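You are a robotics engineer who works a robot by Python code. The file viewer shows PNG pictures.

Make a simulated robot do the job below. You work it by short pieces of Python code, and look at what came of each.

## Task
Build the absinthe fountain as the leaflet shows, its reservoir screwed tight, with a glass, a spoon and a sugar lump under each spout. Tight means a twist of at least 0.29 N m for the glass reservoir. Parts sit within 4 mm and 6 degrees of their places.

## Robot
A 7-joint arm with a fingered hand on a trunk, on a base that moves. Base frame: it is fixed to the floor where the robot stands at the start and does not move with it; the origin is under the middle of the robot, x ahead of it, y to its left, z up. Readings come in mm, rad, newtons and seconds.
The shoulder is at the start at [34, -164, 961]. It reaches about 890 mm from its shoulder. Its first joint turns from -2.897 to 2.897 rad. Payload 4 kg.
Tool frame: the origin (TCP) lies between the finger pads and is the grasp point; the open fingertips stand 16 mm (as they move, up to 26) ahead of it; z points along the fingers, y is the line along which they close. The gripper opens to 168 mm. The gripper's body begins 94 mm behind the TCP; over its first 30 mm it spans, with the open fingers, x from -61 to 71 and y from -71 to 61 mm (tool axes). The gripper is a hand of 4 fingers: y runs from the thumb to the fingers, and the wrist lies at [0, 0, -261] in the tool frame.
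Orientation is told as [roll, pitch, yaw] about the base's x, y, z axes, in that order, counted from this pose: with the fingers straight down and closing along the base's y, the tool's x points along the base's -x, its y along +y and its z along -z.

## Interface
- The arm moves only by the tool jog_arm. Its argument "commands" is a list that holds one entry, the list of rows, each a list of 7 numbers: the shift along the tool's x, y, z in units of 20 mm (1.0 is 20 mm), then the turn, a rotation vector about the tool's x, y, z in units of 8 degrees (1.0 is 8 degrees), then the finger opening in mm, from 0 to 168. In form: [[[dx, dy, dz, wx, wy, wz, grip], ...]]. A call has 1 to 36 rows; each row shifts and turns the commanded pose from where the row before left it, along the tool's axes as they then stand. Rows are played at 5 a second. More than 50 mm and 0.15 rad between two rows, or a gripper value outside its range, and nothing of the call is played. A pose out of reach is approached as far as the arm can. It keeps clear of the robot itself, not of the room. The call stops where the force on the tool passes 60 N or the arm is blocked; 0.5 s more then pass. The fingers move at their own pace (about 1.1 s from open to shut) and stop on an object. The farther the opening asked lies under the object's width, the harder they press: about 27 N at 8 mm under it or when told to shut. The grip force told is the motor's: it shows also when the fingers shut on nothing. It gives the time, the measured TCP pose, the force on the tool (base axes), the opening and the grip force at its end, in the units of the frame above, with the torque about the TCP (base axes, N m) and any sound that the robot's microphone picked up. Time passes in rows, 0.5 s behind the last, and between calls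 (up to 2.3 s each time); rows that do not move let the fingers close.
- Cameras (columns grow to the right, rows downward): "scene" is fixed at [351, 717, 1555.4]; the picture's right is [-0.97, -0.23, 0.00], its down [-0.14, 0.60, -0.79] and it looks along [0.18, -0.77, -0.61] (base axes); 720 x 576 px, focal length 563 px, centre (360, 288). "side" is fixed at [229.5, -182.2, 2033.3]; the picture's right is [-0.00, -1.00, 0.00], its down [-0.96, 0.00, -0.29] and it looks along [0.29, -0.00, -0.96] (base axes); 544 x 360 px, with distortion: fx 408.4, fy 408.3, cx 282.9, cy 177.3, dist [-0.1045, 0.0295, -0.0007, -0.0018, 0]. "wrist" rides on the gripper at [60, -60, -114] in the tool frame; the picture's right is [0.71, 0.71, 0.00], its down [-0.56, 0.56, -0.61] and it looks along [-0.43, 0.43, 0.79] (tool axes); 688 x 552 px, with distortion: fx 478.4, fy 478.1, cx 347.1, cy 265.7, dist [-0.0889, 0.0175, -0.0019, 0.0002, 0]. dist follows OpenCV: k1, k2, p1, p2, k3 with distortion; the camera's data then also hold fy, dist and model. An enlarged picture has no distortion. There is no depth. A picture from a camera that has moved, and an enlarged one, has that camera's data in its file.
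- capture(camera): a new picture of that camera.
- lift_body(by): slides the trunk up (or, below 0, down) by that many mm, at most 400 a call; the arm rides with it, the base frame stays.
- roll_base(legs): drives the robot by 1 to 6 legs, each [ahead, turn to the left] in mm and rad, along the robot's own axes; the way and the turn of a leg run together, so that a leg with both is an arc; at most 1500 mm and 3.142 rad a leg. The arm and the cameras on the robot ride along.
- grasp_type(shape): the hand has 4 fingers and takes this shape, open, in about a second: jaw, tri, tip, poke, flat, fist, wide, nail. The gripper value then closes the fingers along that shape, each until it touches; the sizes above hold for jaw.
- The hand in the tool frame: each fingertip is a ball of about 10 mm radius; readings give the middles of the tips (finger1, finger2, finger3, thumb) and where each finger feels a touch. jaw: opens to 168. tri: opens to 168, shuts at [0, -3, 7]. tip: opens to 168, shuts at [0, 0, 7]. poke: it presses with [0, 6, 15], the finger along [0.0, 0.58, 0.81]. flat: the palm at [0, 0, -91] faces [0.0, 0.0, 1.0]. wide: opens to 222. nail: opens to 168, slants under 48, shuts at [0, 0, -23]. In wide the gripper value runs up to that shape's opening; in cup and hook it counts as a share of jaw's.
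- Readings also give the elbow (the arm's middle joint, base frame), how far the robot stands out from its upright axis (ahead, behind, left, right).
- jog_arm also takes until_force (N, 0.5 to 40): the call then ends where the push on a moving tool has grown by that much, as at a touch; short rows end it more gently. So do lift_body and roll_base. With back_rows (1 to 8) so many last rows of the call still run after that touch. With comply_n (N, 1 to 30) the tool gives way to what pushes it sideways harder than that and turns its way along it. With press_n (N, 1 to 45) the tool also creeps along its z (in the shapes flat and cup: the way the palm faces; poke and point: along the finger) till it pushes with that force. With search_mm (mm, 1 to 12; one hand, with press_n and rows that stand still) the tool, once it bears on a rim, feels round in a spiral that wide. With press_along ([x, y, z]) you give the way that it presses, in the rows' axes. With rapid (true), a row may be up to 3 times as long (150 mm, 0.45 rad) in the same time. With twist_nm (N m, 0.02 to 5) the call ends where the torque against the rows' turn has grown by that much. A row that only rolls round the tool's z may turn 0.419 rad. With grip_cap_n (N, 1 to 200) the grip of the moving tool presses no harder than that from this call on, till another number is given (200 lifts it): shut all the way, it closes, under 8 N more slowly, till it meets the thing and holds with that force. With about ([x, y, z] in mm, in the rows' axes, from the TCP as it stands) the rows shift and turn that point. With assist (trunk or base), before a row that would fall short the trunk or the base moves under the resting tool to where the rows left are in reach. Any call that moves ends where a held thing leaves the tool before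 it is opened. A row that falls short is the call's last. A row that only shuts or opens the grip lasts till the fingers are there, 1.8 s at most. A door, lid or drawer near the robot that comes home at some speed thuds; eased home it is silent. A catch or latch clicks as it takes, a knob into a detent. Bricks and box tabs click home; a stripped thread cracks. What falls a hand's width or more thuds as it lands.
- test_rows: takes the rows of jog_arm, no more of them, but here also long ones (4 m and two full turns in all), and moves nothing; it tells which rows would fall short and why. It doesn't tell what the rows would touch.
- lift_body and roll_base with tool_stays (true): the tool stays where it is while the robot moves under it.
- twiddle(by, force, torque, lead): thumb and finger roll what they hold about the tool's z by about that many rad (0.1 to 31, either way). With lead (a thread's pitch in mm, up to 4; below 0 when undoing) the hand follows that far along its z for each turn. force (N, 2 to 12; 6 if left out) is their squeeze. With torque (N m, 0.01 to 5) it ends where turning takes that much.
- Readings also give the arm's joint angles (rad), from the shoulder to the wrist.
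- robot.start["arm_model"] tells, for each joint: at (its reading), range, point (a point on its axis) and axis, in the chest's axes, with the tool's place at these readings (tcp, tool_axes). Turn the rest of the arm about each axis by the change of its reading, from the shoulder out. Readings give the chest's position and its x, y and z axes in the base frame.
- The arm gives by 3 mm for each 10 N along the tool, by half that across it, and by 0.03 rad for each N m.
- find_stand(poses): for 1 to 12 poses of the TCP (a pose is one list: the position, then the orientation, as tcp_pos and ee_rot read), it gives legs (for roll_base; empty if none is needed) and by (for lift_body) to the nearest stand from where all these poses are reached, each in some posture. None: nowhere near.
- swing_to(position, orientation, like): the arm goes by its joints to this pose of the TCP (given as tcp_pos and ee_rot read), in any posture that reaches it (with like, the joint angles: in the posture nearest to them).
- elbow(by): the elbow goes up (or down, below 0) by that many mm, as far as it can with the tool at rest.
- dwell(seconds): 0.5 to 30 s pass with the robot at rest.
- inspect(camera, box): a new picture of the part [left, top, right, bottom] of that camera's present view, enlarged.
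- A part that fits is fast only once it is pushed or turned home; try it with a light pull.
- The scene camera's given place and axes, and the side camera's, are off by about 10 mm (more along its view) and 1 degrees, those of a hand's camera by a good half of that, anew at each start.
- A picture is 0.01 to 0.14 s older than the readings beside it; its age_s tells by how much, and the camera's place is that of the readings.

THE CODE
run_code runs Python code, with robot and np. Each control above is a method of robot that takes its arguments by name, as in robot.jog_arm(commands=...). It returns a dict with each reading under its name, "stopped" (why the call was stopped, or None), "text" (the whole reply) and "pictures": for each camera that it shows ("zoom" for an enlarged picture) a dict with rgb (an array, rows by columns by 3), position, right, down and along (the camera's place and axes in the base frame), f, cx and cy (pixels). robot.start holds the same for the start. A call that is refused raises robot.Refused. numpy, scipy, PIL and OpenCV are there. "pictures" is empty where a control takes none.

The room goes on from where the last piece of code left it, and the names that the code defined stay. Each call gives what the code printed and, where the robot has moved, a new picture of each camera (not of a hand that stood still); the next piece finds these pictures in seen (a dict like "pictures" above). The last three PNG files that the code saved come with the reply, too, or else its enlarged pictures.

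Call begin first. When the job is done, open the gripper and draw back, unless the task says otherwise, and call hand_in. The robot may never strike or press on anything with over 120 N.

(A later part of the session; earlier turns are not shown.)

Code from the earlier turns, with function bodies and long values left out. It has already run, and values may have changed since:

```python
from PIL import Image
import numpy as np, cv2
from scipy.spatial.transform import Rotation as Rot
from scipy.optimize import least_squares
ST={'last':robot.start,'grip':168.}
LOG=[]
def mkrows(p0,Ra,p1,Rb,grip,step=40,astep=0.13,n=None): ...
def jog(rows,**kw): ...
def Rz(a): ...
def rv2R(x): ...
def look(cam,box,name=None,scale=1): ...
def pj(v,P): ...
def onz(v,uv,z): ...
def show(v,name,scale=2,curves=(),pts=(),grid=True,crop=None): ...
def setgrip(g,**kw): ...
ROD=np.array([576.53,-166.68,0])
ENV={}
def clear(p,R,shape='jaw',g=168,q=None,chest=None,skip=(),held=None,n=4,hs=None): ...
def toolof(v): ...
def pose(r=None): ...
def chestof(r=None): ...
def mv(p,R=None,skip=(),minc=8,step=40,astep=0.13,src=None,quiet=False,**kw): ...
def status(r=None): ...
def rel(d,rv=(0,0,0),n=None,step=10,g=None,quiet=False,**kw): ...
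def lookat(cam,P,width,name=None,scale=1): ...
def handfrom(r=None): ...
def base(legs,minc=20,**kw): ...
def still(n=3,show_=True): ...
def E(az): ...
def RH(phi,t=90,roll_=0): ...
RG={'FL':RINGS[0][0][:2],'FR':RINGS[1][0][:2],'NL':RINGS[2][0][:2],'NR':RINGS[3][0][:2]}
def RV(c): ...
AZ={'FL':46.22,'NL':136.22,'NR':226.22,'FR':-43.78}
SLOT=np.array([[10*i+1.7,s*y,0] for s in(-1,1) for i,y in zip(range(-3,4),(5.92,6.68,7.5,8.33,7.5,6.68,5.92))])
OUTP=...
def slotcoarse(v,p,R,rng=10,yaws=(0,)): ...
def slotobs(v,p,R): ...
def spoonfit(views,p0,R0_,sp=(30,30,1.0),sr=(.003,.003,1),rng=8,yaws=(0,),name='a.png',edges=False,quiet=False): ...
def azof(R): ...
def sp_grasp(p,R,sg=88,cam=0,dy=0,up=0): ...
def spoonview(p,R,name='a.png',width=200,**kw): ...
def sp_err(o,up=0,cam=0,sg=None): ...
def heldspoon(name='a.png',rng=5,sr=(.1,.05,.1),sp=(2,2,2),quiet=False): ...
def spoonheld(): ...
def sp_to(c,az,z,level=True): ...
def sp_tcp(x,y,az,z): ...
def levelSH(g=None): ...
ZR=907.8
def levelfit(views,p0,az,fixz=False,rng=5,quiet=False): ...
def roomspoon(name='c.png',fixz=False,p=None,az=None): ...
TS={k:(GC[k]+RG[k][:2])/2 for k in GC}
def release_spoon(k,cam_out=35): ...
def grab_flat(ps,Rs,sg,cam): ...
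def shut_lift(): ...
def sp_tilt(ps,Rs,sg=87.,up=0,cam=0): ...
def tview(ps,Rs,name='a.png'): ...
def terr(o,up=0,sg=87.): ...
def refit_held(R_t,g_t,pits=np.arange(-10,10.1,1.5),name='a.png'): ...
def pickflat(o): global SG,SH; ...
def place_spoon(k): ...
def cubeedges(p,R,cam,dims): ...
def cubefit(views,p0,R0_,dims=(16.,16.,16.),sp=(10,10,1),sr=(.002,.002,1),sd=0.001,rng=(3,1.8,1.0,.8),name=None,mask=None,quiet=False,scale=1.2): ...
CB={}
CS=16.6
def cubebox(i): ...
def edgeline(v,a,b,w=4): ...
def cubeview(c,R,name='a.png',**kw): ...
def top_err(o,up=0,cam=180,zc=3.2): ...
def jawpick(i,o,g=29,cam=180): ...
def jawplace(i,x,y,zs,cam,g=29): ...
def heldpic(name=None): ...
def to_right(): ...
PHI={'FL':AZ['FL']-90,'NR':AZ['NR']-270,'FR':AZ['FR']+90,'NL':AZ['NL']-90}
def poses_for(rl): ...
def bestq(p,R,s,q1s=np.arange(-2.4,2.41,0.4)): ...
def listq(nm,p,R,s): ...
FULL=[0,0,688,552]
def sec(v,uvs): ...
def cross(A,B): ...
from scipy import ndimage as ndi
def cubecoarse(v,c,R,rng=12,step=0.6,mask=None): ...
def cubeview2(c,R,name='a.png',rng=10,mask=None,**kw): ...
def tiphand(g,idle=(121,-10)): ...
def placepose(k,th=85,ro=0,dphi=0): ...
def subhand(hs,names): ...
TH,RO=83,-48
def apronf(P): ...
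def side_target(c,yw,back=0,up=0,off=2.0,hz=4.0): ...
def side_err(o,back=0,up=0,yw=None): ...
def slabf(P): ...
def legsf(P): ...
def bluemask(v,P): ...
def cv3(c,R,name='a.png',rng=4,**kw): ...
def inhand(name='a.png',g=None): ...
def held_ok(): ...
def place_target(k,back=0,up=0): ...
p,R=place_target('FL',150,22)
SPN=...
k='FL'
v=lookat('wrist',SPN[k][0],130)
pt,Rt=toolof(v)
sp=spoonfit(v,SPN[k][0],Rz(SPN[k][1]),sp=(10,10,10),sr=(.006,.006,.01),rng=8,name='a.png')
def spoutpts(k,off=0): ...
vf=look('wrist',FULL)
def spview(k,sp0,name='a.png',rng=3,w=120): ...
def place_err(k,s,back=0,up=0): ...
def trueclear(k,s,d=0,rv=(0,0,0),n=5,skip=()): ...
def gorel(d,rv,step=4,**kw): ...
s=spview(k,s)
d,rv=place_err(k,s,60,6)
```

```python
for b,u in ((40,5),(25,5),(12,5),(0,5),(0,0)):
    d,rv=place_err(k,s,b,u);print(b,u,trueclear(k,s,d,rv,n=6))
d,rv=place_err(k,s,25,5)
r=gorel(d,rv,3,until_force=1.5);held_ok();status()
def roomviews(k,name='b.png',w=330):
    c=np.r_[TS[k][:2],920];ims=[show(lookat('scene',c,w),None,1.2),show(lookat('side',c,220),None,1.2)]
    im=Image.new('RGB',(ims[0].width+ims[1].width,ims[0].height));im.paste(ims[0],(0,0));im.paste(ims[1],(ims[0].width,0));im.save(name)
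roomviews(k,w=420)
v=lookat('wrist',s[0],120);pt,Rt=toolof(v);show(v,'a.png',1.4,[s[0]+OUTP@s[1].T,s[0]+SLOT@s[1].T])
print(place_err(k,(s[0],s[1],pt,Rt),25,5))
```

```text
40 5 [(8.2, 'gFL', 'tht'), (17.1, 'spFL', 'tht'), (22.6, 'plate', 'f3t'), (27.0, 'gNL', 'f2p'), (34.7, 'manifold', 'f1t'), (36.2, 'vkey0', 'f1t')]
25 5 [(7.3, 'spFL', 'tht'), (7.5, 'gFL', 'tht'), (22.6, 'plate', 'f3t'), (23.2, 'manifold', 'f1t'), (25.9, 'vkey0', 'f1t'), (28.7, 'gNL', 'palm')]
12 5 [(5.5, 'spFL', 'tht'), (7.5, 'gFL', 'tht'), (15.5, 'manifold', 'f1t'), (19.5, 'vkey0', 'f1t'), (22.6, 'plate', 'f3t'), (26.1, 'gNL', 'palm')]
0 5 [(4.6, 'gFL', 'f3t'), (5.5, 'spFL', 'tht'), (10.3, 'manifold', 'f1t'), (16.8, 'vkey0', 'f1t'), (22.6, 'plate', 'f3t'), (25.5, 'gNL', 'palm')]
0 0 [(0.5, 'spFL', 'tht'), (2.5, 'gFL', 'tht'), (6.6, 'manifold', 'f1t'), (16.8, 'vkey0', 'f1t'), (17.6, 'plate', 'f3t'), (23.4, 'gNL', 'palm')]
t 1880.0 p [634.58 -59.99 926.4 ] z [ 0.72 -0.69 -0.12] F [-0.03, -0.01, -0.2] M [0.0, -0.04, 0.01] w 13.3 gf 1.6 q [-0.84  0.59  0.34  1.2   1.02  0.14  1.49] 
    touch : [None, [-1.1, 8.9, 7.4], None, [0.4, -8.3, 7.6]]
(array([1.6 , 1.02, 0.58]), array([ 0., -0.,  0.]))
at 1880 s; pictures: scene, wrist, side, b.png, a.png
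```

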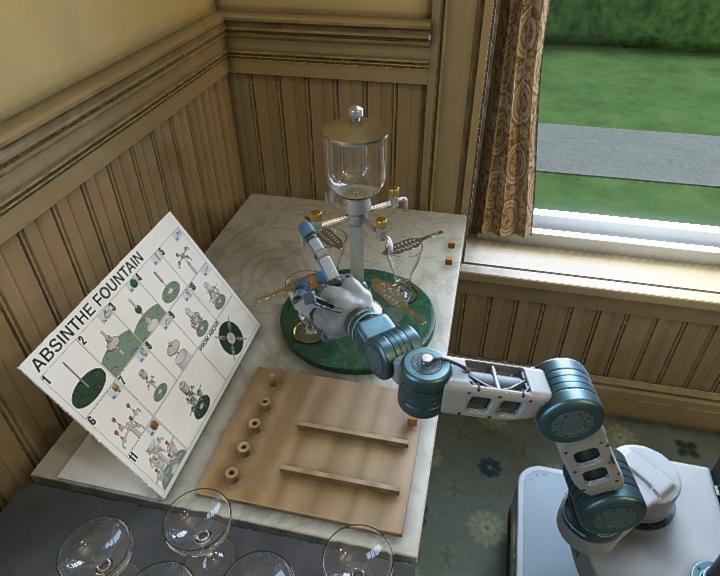

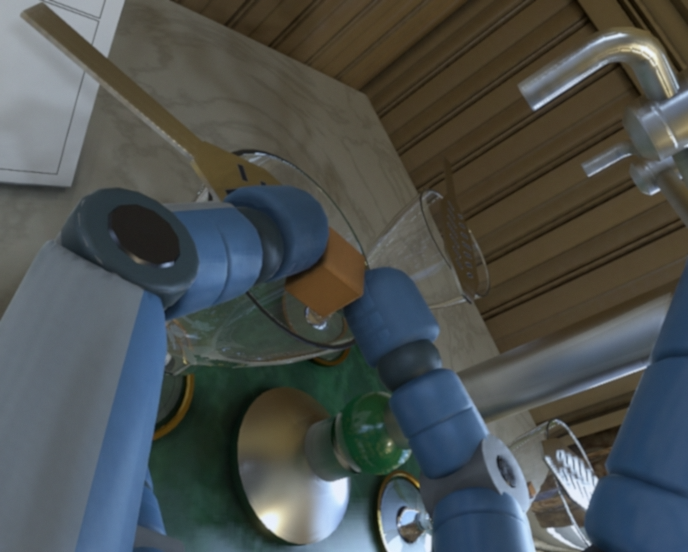

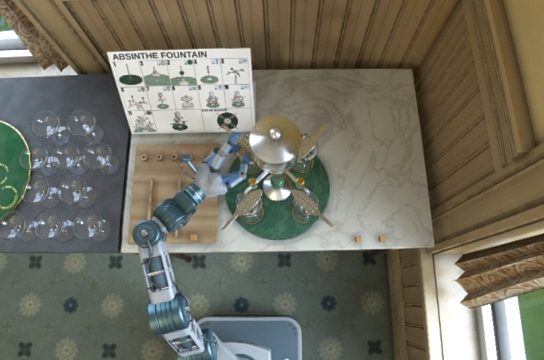

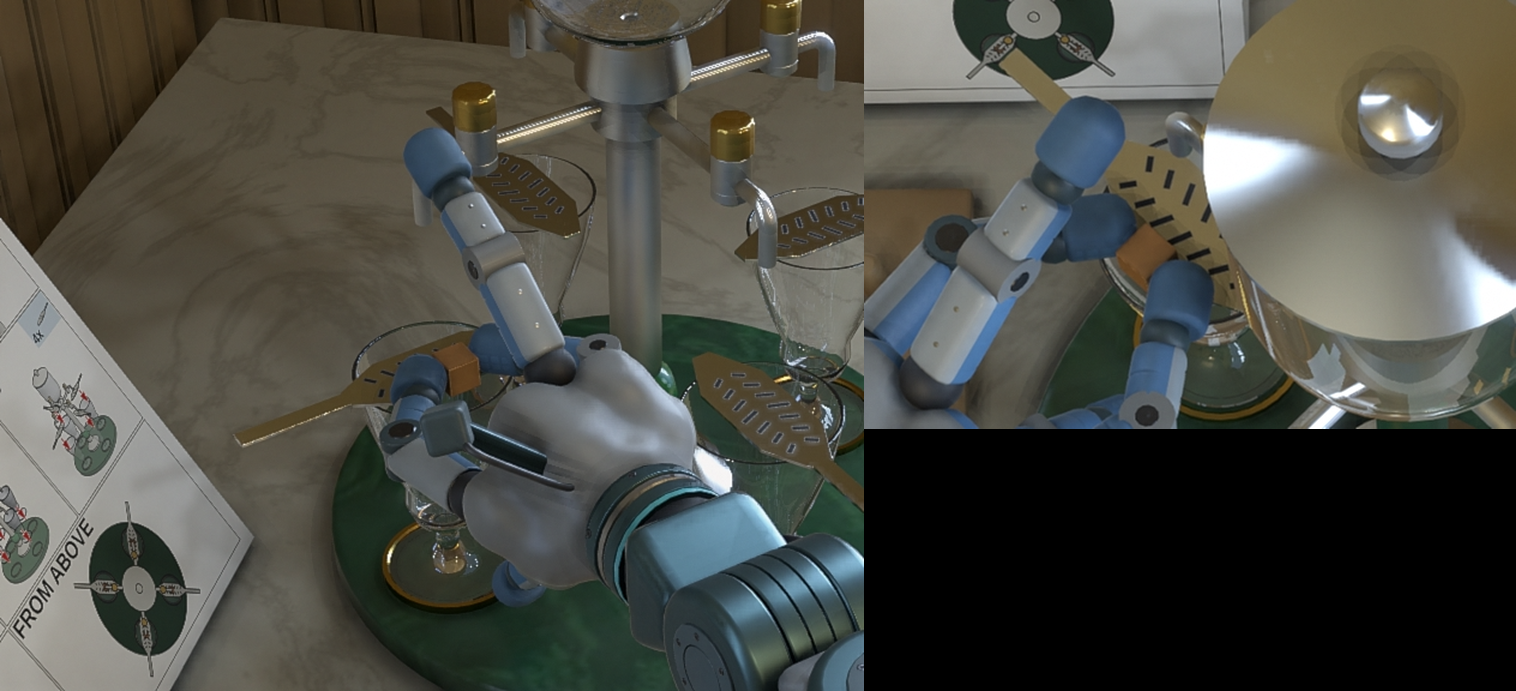

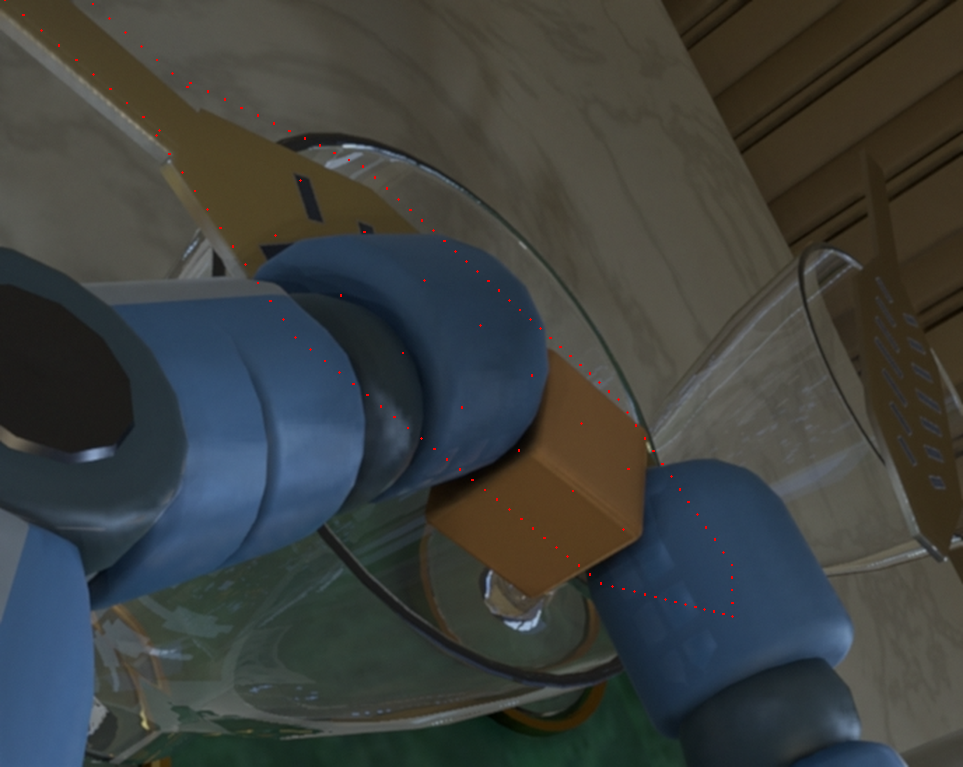

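```python
d1,_=place_err(k,s,25,5);d2,_=place_err(k,s,0,3.5)
r=gorel(d2-d1,np.zeros(3),2,until_force=1.2);held_ok();status()
roomviews(k,w=420)
v=lookat('wrist',s[0]+E(SPN[k][1])*30,170);pt,Rt=toolof(v);show(v,'a.png',1.4,[s[0]+OUTP@s[1].T,s[0]+SLOT@s[1].T])
print(place_err(k,(s[0],s[1],pt,Rt),0,3.5))
```

```text
t 1883.5 p [654.89 -76.77 925.4 ] z [ 0.72 -0.69 -0.12] F [-0.45, -0.18, 0.45] M [0.03, 0.03, 0.04] w 13.3 gf 1.4 q [-0.78  0.57  0.38  1.15  0.99  0.15  1.48] 
    touch : [None, [-0.2, 8.7, 7.1], None, [0.2, -8.4, 7.0]]
(array([ 1.24, -1.4 , -0.78]), array([ 0., -0., -0.]))
at 1884 s; pictures: scene, wrist, side, b.png, a.png
```

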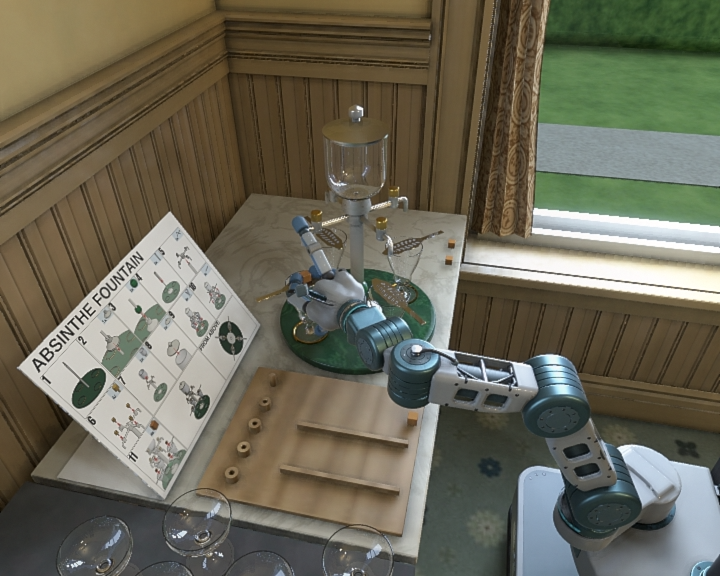

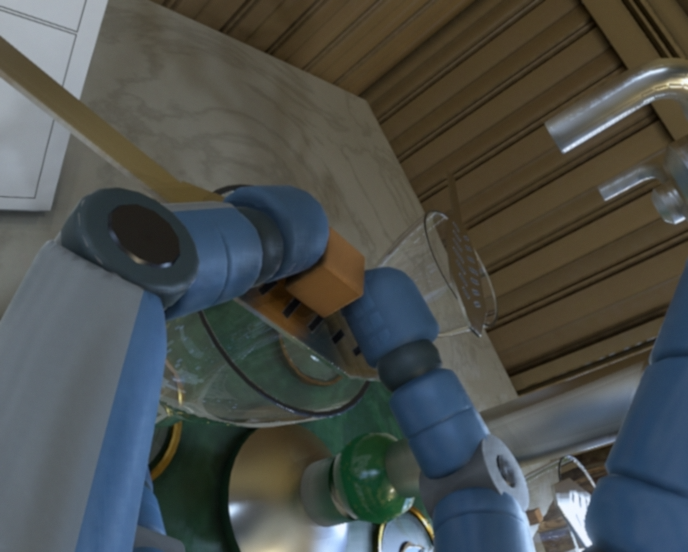

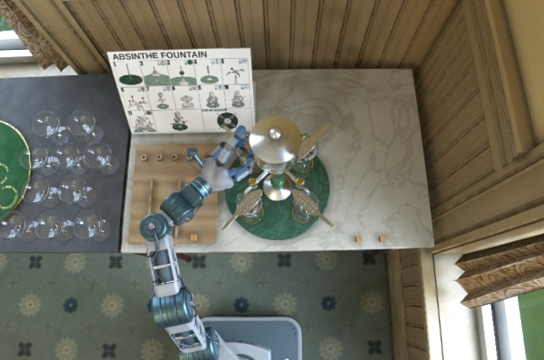

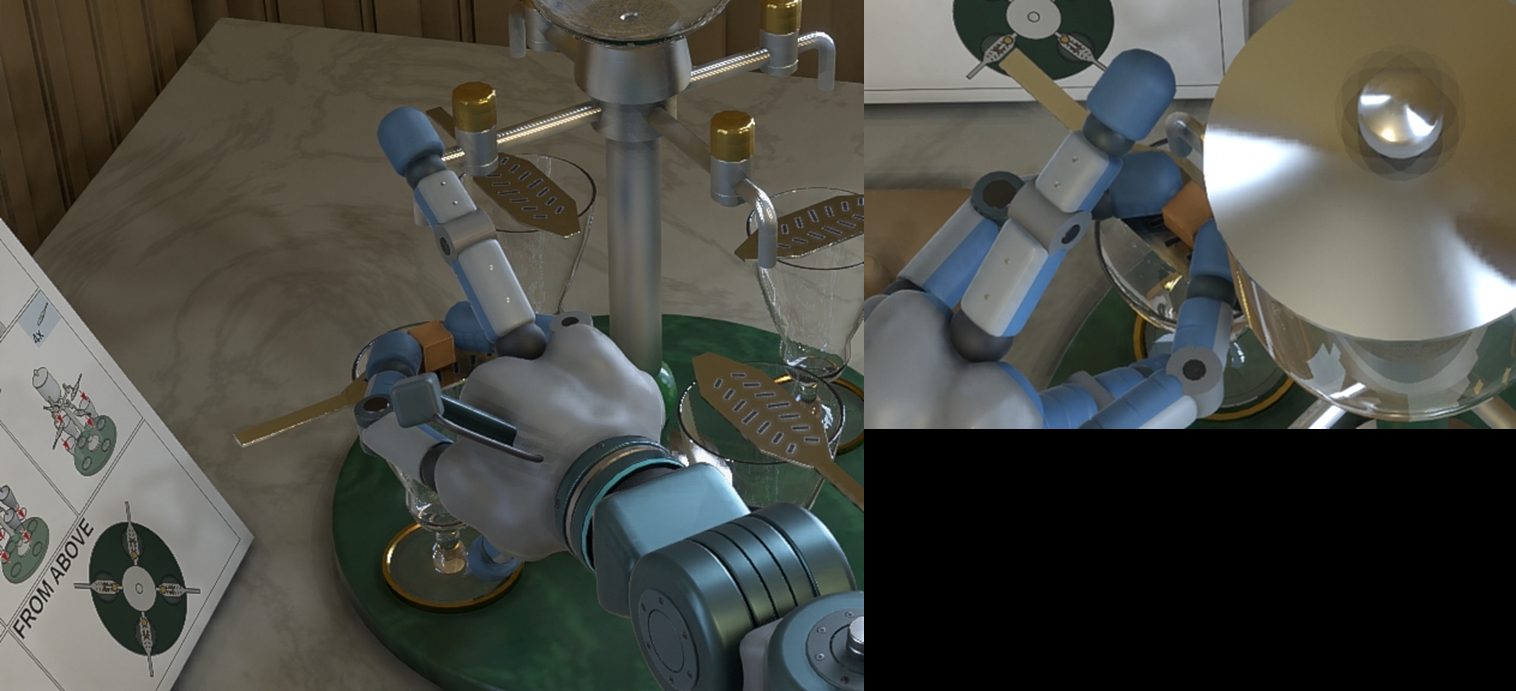

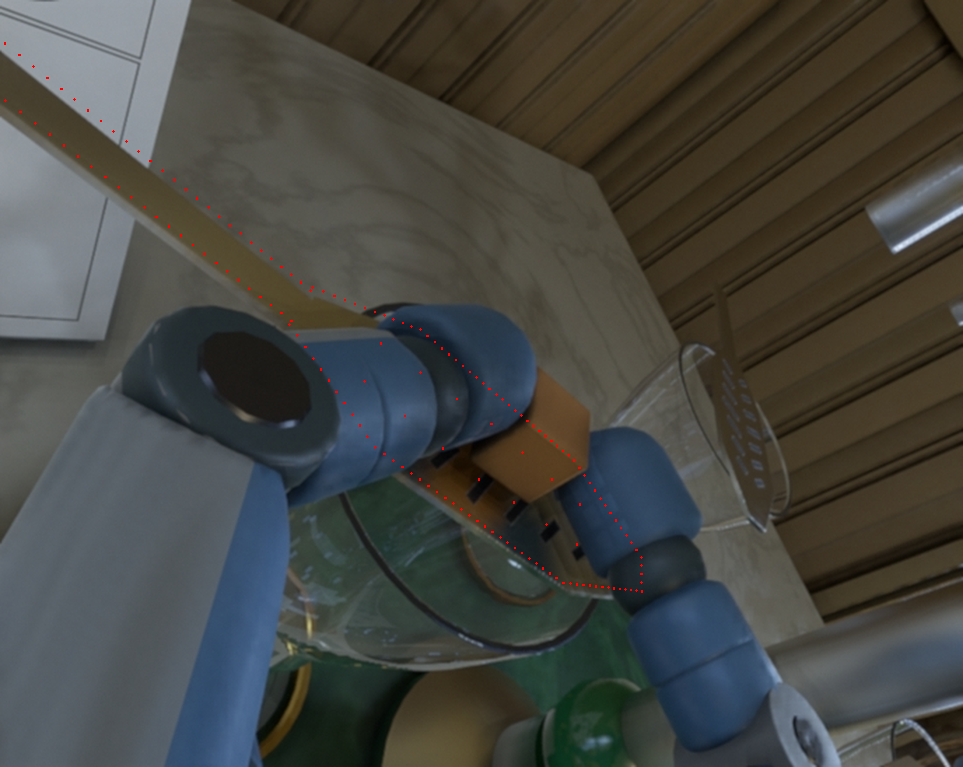

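```python
def spnear(k,s,up,name='a.png'):
    # prior: the tool is where it was commanded
    v=lookat('wrist',s[0],80);pt,Rt=toolof(v)
    d,_=place_err(k,(s[0],s[1],pt,Rt),0,up);p0=s[0]-d
    f=spoonfit(v,p0,Rz(azof(s[1])),sp=(1.2,1.2,.7),sr=(.004,.004,.004),rng=0,name=name);return (*f,pt,Rt)
s2=spnear(k,s,3.5);print(place_err(k,s2,0,3.5))
```

```text
spoon [657.48 -87.71 904.15] az 44.49 pitch -0.4 roll -0.7 mrad ncc 1.00 n [7] e 0.255
(array([ 0.61, -6.5 , -4.19]), array([ 0.  , -0.  , -0.04]))
at 1884 s; pictures: a.png
```

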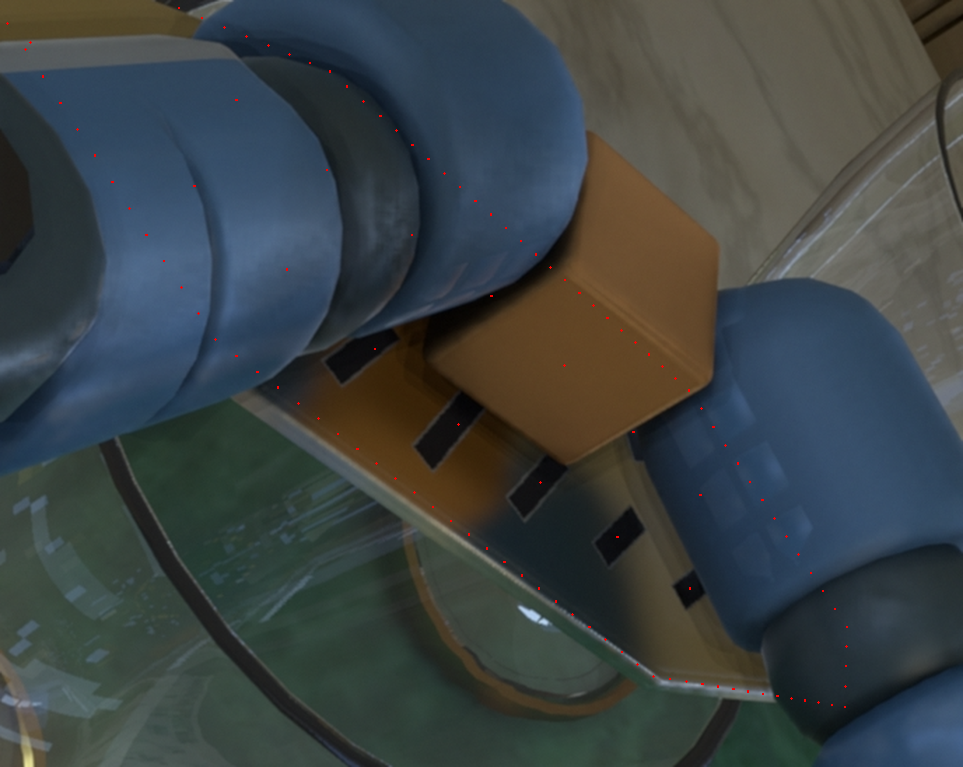

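```python
print(SLOT)
def spnear(k,s,up,name='a.png',back=0):
    v=lookat('wrist',s[0],80);pt,Rt=toolof(v)
    d,_=place_err(k,(s[0],s[1],pt,Rt),back,up);p0=s[0]-d;R=Rz(azof(s[1]))
    W=p0+SLOT@R.T;loc=(W-pt)@Rt
    # near row, 18 mm to the hand's right of the centre
    i=int(np.argmin(np.linalg.norm(loc[:,1:]-[20,2],axis=1)))
    im=np.asarray(v['pic']['rgb']).astype(float);g=ndi.gaussian_filter(im.mean(2),0.8);u=pj(v,W[i][None])[0];kk=v['pic']['f']/np.linalg.norm(W[i]-v['p'])
    y0,x0=int(u[1]-4.5*kk),int(u[0]-4.5*kk);sub=g[y0:y0+int(9*kk),x0:x0+int(9*kk)]
    th=np.percentile(sub,3)+9;lab,n=ndi.label(ndi.binary_opening(sub<th,iterations=1));cs=ndi.center_of_mass(lab>0,lab,range(1,n+1));ar=ndi.sum(lab>0,lab,range(1,n+1))
    cand=[(np.hypot(c[1]+x0-u[0],c[0]+y0-u[1]),c[1]+x0,c[0]+y0,a/kk**2) for c,a in zip(cs,ar) if 2<a/kk**2<14]
    _,ux,uy,a=min(cand);P=onz(v,(ux,uy),p0[2]);dd=P-W[i];print('slot',i,'area %.1f'%a,'spoon off from expected',dd)
    show(v,name,1.4,[p0+dd+OUTP@R.T,p0+dd+SLOT@R.T],pts=[P]);return (p0+dd,R,pt,Rt)
s2=spnear(k,s,3.5);print(place_err(k,s2,0,3.5))
```

```text
[[-28.3   -5.92   0.  ]
 [-18.3   -6.68   0.  ]
 [ -8.3   -7.5    0.  ]
 [  1.7   -8.33   0.  ]
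 [ 11.7   -7.5    0.  ]
 [ 21.7   -6.68   0.  ]
 [ 31.7   -5.92   0.  ]
 [-28.3    5.92   0.  ]
 [-18.3    6.68   0.  ]
 [ -8.3    7.5    0.  ]
 [  1.7    8.33   0.  ]
 [ 11.7    7.5    0.  ]
 [ 21.7    6.68   0.  ]
 [ 31.7    5.92   0.  ]]
slot 8 area 9.2 spoon off from expected [-0.63 -0.21  0.  ]
(array([-0.63, -0.21,  0.  ]), array([ 0., -0., -0.]))
at 1884 s; pictures: a.png
```

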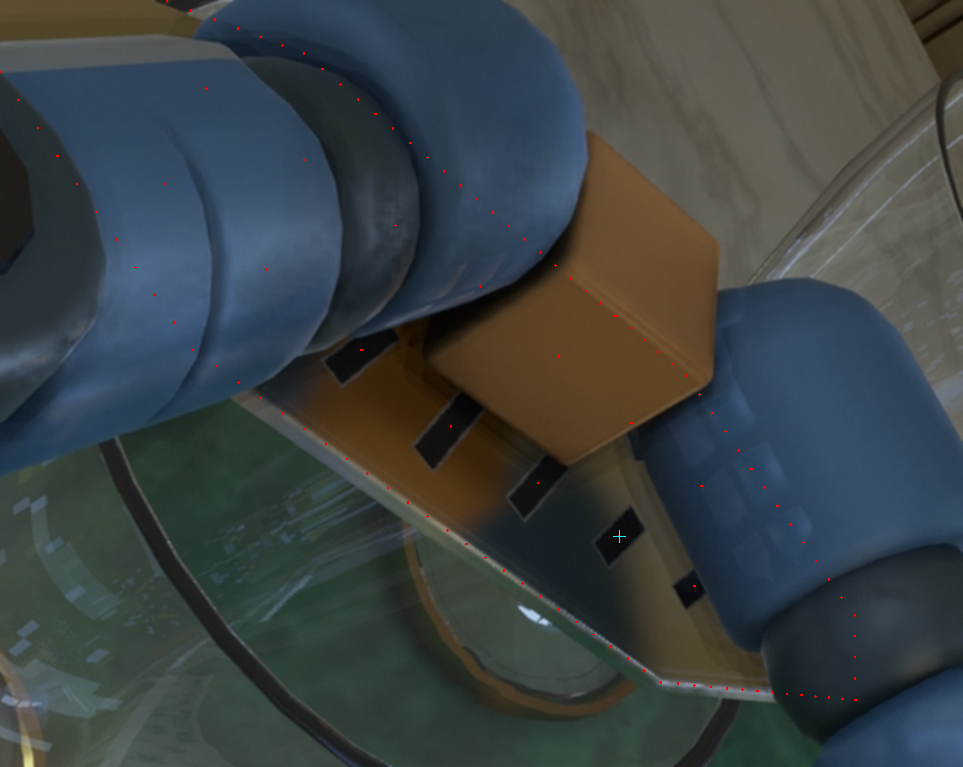

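```python
d,_=place_err(k,s2,0,3.5)
rel([d[0],d[1],-1.0],n=2,quiet=True);still(3)
F0=np.array(ST['last']['force']) if 'force' in ST['last'] else None
r=rel([0,0,-3.9],step=0.3,until_force=1.2,quiet=True);still(4);held_ok()
v=lookat('wrist',s[0],80);show(v,'a.png',1.4)
h=inhand(None);print(ST['LH0'][0])
```

```text
t 1885.1 p [652.89 -77.57 924.2 ] z [ 0.72 -0.69 -0.12] F [0.03, -0.06, 0.16] M [-0.02, 0.01, 0.01] w 13.3 gf 2.0 q [-0.79  0.57  0.37  1.16  0.99  0.14  1.48] 
    touch : [None, [-0.9, 7.3, 7.2], None, [-0.7, -9.2, 6.5]]
t 1888.5 p [652.89 -75.87 921.4 ] z [ 0.72 -0.69 -0.12] F [-0.6, -0.4, 0.8] M [0.02, 0.02, -0.01] w 13.3 gf 1.3 q [-0.79  0.58  0.37  1.18  0.98  0.14  1.49] STOP: stopped in row 13: the force on the tool changed by as much as was asked; the commanded pose now lies on the row's line, as far along as the tool got
    touch : [None, [-0.5, 9.0, 6.7], None, [-0.6, -9.7, 7.0]]
    stopped in row 13 : the force on the tool changed by as much as was asked; the commanded pose now lies on the row's line, as far along as the tool got
t 1889.3 p [652.89 -75.87 921.4 ] z [ 0.72 -0.69 -0.12] F [-0.02, -0.02, 1.12] M [0.02, -0.01, 0.04] w 13.3 gf 2.0 q [-0.79  0.58  0.37  1.18  0.98  0.14  1.49] 
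    touch : [None, [0.0, 8.6, 7.0], None, [0.1, -9.0, 6.2]]
lump in tool [-4.08  0.22  8.88] rot vs ref (deg) [1.42 3.62 0.83] world tilt [-3.21  1.85] yaw-phi 1.9
[-4.67  0.78  8.97]
at 1889 s; pictures: scene, wrist, side, a.png
```

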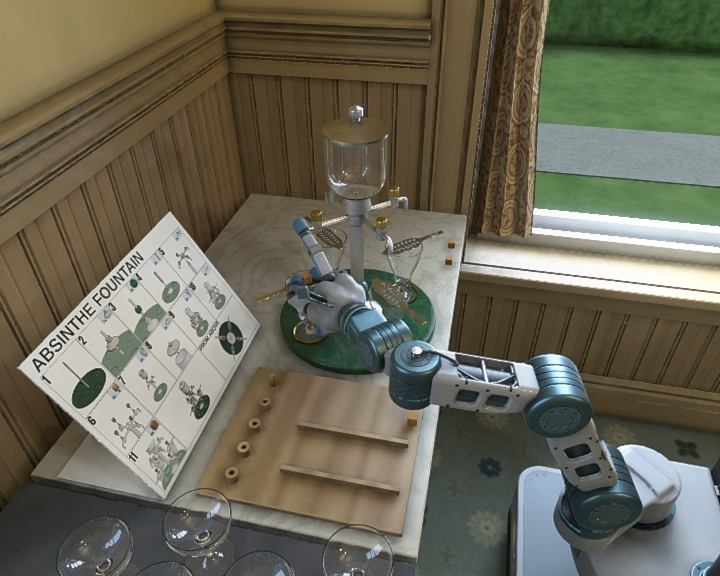

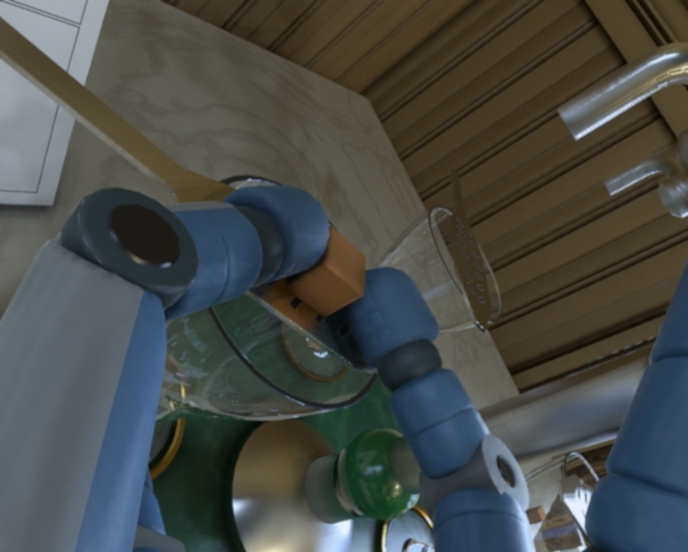

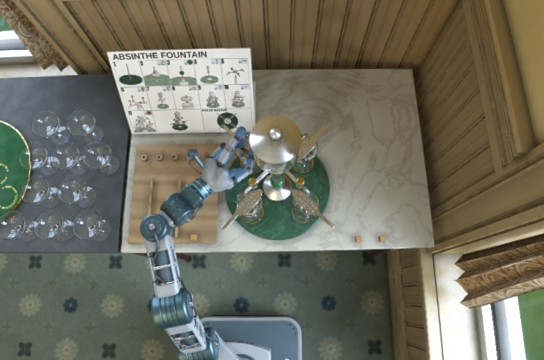

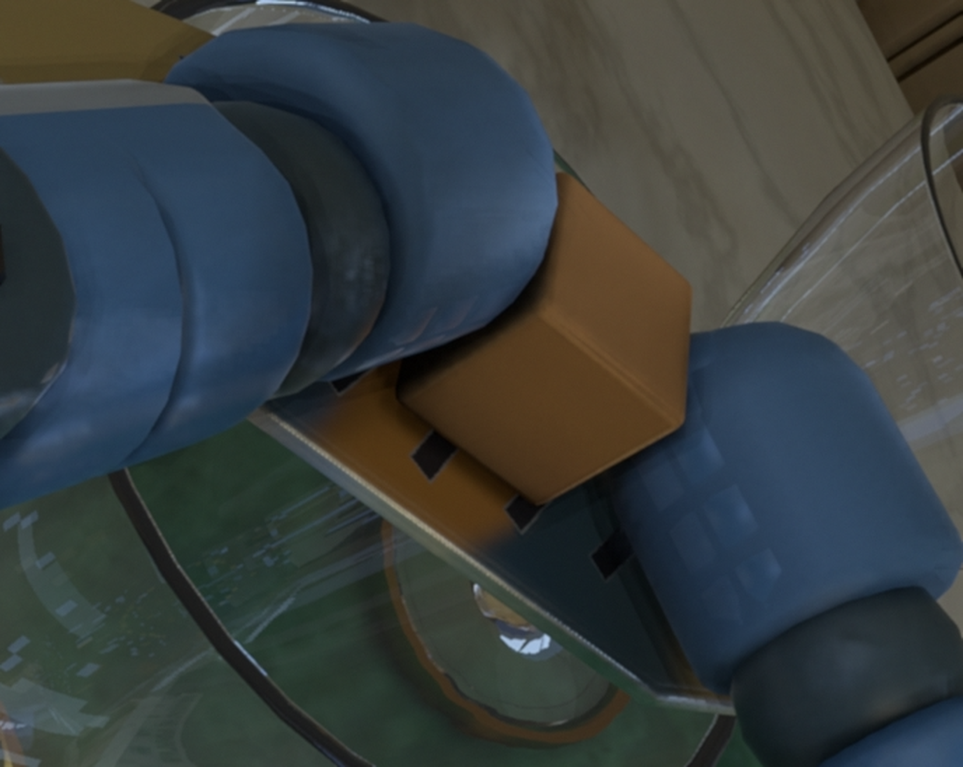

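```python
def release():
    rel([0,0,0.5],n=2,quiet=True);still(1,False)
    jog([[0,0,0,0,0,0,g_] for g_ in (12,16,20,23)]);ST['held']=None;still(2)
    print(ST['last']['fingertips'])
    rel([0,0,3],step=1,quiet=True,until_force=1.5);setgrip(28);still(2)
    assert not ST['last'].get('touch')
release()
v=lookat('wrist',s[0],80);show(v,'a.png',1.4)
```

```text
t 1892.2 p [652.89 -75.77 921.2 ] z [ 0.72 -0.69 -0.12] F [0.02, -0.14, 0.49] M [0.03, 0.02, -0.01] w 22.9 gf 0.1 q [-0.79  0.58  0.37  1.18  0.98  0.14  1.49] 
[[124.7, 0.3, -13.6], [-0.2, 21.4, 5.9], [-124.2, -0.2, -12.1], [0.1, -21.1, 7.0]]
t 1894.1 p [652.79 -76.27 923.9 ] z [ 0.72 -0.68 -0.12] F [0.02, 0.0, 0.2] M [0.04, -0.01, -0.03] w 28.8 gf 0.1 q [-0.79  0.57  0.37  1.16  0.99  0.14  1.48]
at 1894 s; pictures: scene, wrist, side, a.png
```

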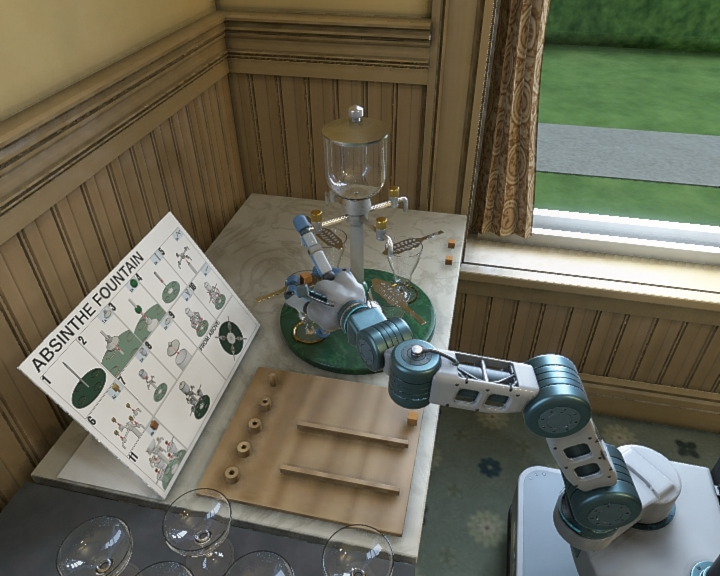

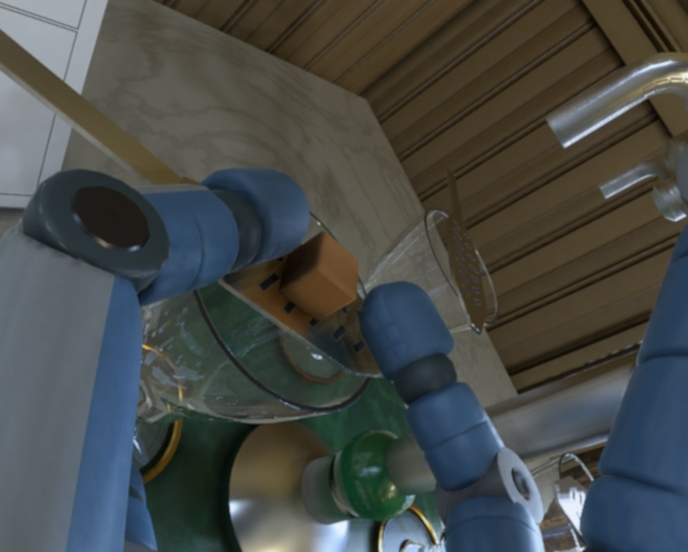

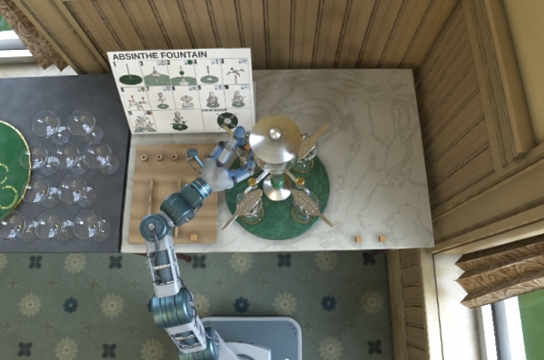

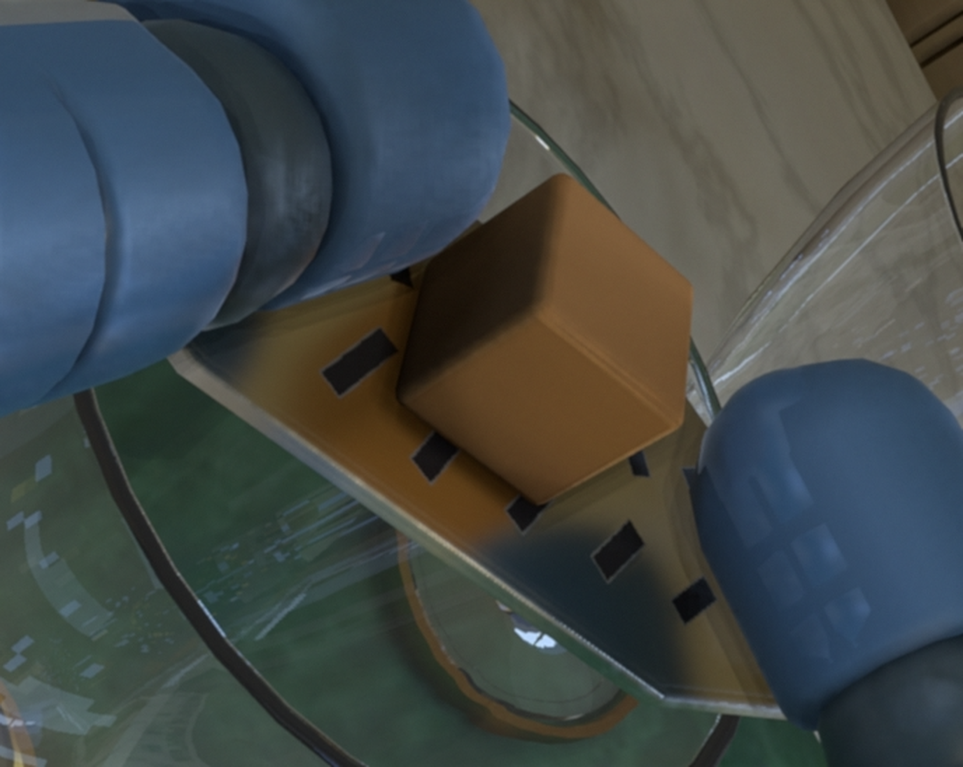

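```python
def lumpcheck(k,s,name='a.png'):
    v=lookat('wrist',s[0],110);pt,Rt=toolof(v)
    R=Rz(azof(s[1]));c1=cubecoarse(v,s[0]+[0,0,8.3],R,4,0.5,mask=bluemask)
    c,Rc=cubefit([v],c1,R,mask=bluemask,sp=(2,2,1),sr=(.004,.004,.05),quiet=True)
    # spoon: only slots that the lump does not hide
    p0=c-[0,0,8.3];W=p0+SLOT@R.T;hull=cv2.convexHull(pj(v,c+(np.array([[a,b,z] for a in(-1,1) for b in(-1,1) for z in(-1,1)])*11.3)@Rc.T).astype(np.float32))
    u=pj(v,W);vis=np.array([cv2.pointPolygonTest(hull,(float(a),float(b)),False)<0 for a,b in u])&bluemask(v,W)
    ob=[(i,uu) for i,uu in slotobs(v,p0,R) if vis[i]]
    Q=np.array([onz(v,uu,p0[2]) for i,uu in ob]);M=SLOT[[i for i,_ in ob]]
    f=lambda x:np.r_[(Q[:,:2]-(M@Rz(x[2]).T)[:,:2]-x[:2]).ravel(),(x[2]-azof(R))*0.1]
    x=least_squares(f,[p0[0],p0[1],azof(R)],loss='cauchy',f_scale=.2).x;ps=np.r_[x[:2],p0[2]];Rs=Rz(x[2])
    show(v,name,1.4,[ps+OUTP@Rs.T,ps+SLOT@Rs.T]+[c+(P*8.1)@Rc.T for P,ax,_ in cubeedges(c,Rc,v['p'],np.full(3,CS))])
    print(k,'slots',len(ob),'res %.2f'%np.median(abs(f(x))),'lump in spoon frame',Rs.T@(c-ps),'yaw diff %.1f'%((azof(Rc)-x[2]+45)%90-45),'spoon az %.1f'%x[2],ps)
    return c,Rc
def lumpenv(k):
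    c=np.r_[TS[k][:2],917.8];ENV['lump'+k]=lambda P,c=c:np.linalg.norm(P-c,axis=1)-13
e=E(PHI[k])
r=gorel(-e*30+[0,0,2],np.zeros(3),3,until_force=1.5)
r=gorel(-e*70+[0,0,10],np.zeros(3),7,until_force=2);status()
lumpenv(k);lumpcheck(k,s)
print(roomspoon('b.png',p=SPN[k][0],az=SPN[k][1]))
```

```text
t 1901.0 p [580.43  -9.04 935.4 ] z [ 0.72 -0.68 -0.12] F [0.41, 0.05, -0.31] M [0.03, 0.02, -0.01] w 28.8 gf 0.2 q [-0.97  0.57  0.24  1.3   1.17  0.13  1.49] 
FL slots 7 res 0.03 lump in spoon frame [-0.14  0.25  8.3 ] yaw diff 0.5 spoon az 46.9 [656.4  -82.65 907.59]
    scene at z0 [657.26 -83.72  46.84] n 11 ncc 0.69
    side at z0 [657.17 -83.82  46.88] n 7 ncc 0.54
level fit [657.56 -84.1  909.09  46.67]
[657.56 -84.1  909.09  46.67]
at 1901 s; pictures: scene, wrist, side, a.png, b.png
```

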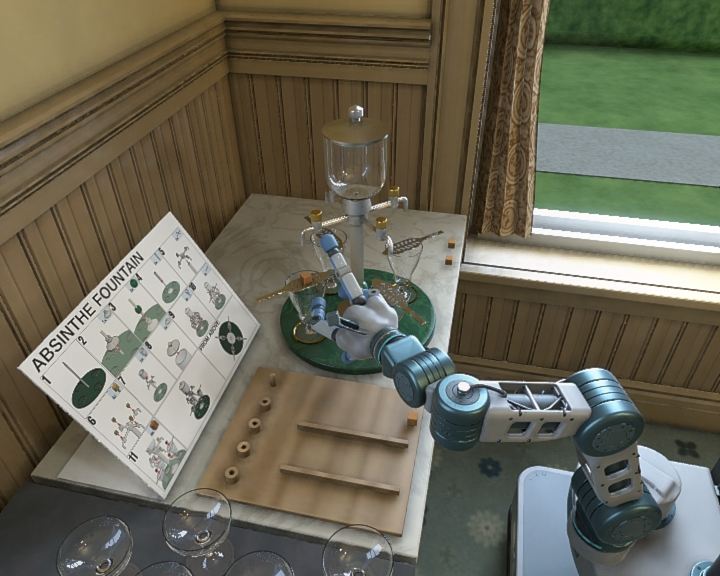

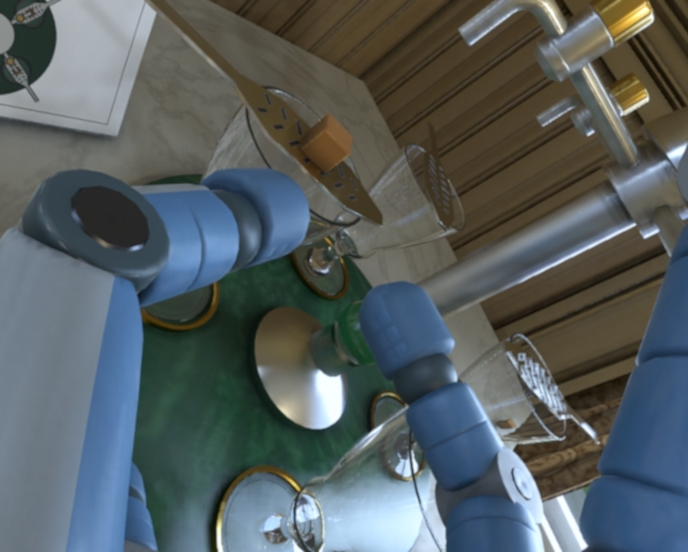

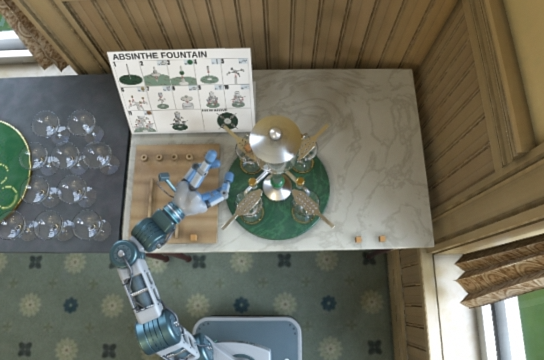

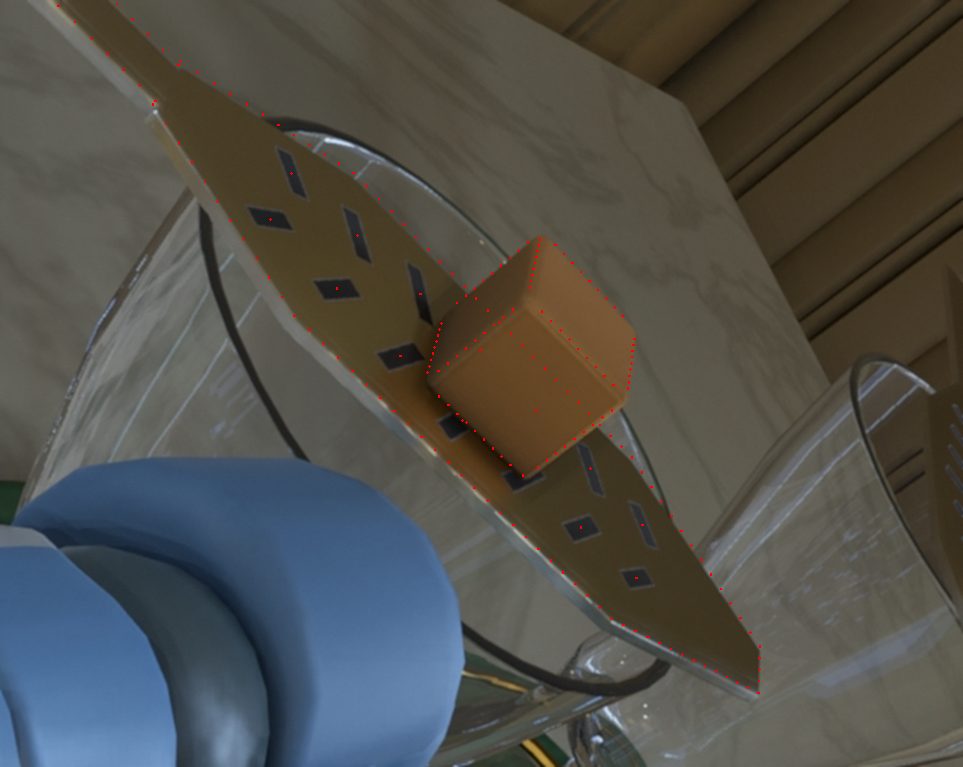

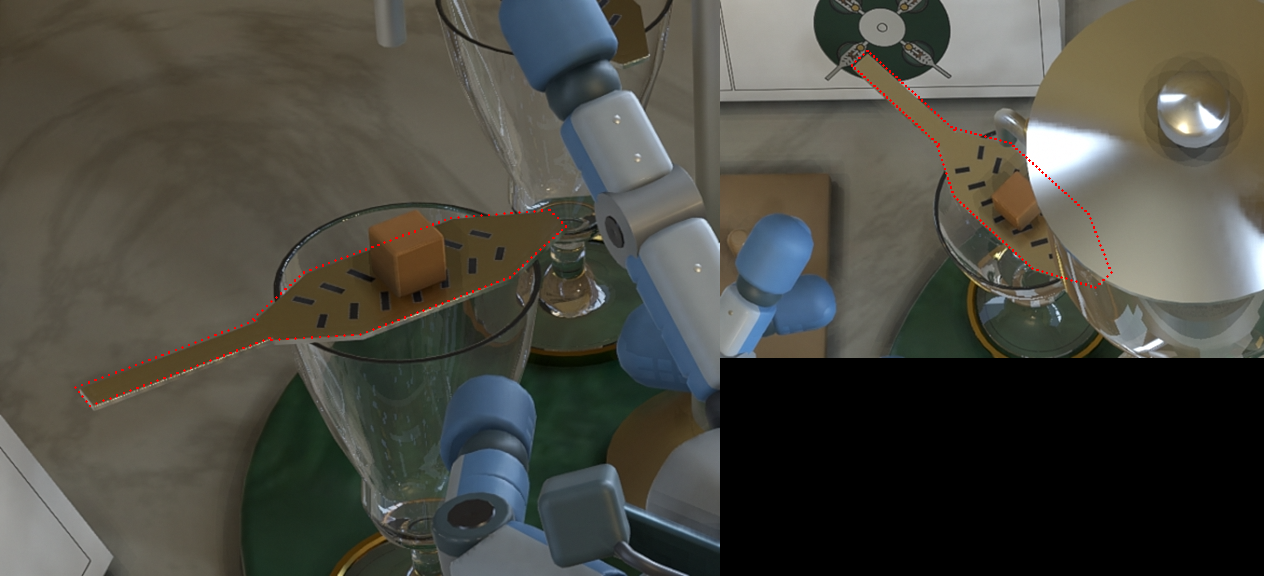

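```python
LOG.append('lump FL placed, <0.5mm') if isinstance(LOG,list) else None
mv([542,28,948],step=15,minc=15,quiet=True)
mv([535,110,955],RH(-20,TH,RO),step=25,astep=0.1,minc=20,quiet=True)
mv([525,140,960],RH(2,TH,RO),step=25,astep=0.1,minc=20,quiet=True)
base([[-170,0]]);still(1,False)
mv([345,95,860],step=20,minc=15,quiet=True)
def prepick(i,yw):
    p,R=side_target(CB[i][0],yw,45,2);mv(p,R,step=20,minc=10);still(2,False)
    o=cv3(CB[i][0]-[0,0,2.5],Rz(yw),None,rng=8,sp=(5,5,2))
    d,rv=side_err(o,18,2,yw);print(d,rv*1000);assert np.linalg.norm(d-E(yw)*27)<9
    rel(d,rv,step=5,quiet=True,until_force=2);still(2,False)
    o=cv3(o[0],Rz(yw));print(side_err(o,18,2,yw));return o
YW=2.6
o=prepick(2,YW)
```

```text
baseclear ([(44.1, 'rail2', 'f3t'), (46.0, 'cube2', 'f3t'), (54.8, 'board', 'f3t')], array([-265.44,  -38.62,  678.8 ]), np.float64(0.3377051095076276))
base [-268.0, -39.2, -0.002] None [643.0, 259.0, 267.0, 267.0]
t 1909.6 p [358.83  90.14 788.7 ] z [ 0.99  0.04 -0.13] F [0.3, 0.1, -1.1] M [0.03, 0.02, -0.01] w 29.2 gf 0.0 q [-0.65  0.53 -0.49  2.56  0.09 -0.37  1.56] 
   clr [(16.0, 'table', 'tht', 1.0), (26.0, 'board', 'f2t', 1.0)]
cube [413.38  90.88 777.63] yaw 3.6 tilt [-0.12 -0.07] dims [16.6 16.6 16.6] e 0.07 n 65
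[28.44  0.89 -3.08] [ 5.11 -8.1   2.76]
cube [413.63  90.29 778.55] yaw 3.1 tilt [-0.14  0.03] dims [16.6 16.6 16.6] e 0.07 n 61
(array([ 0.04,  0.41, -0.5 ]), array([0., 0., 0.]))
at 1912 s; pictures: scene, wrist, side, a.png
```

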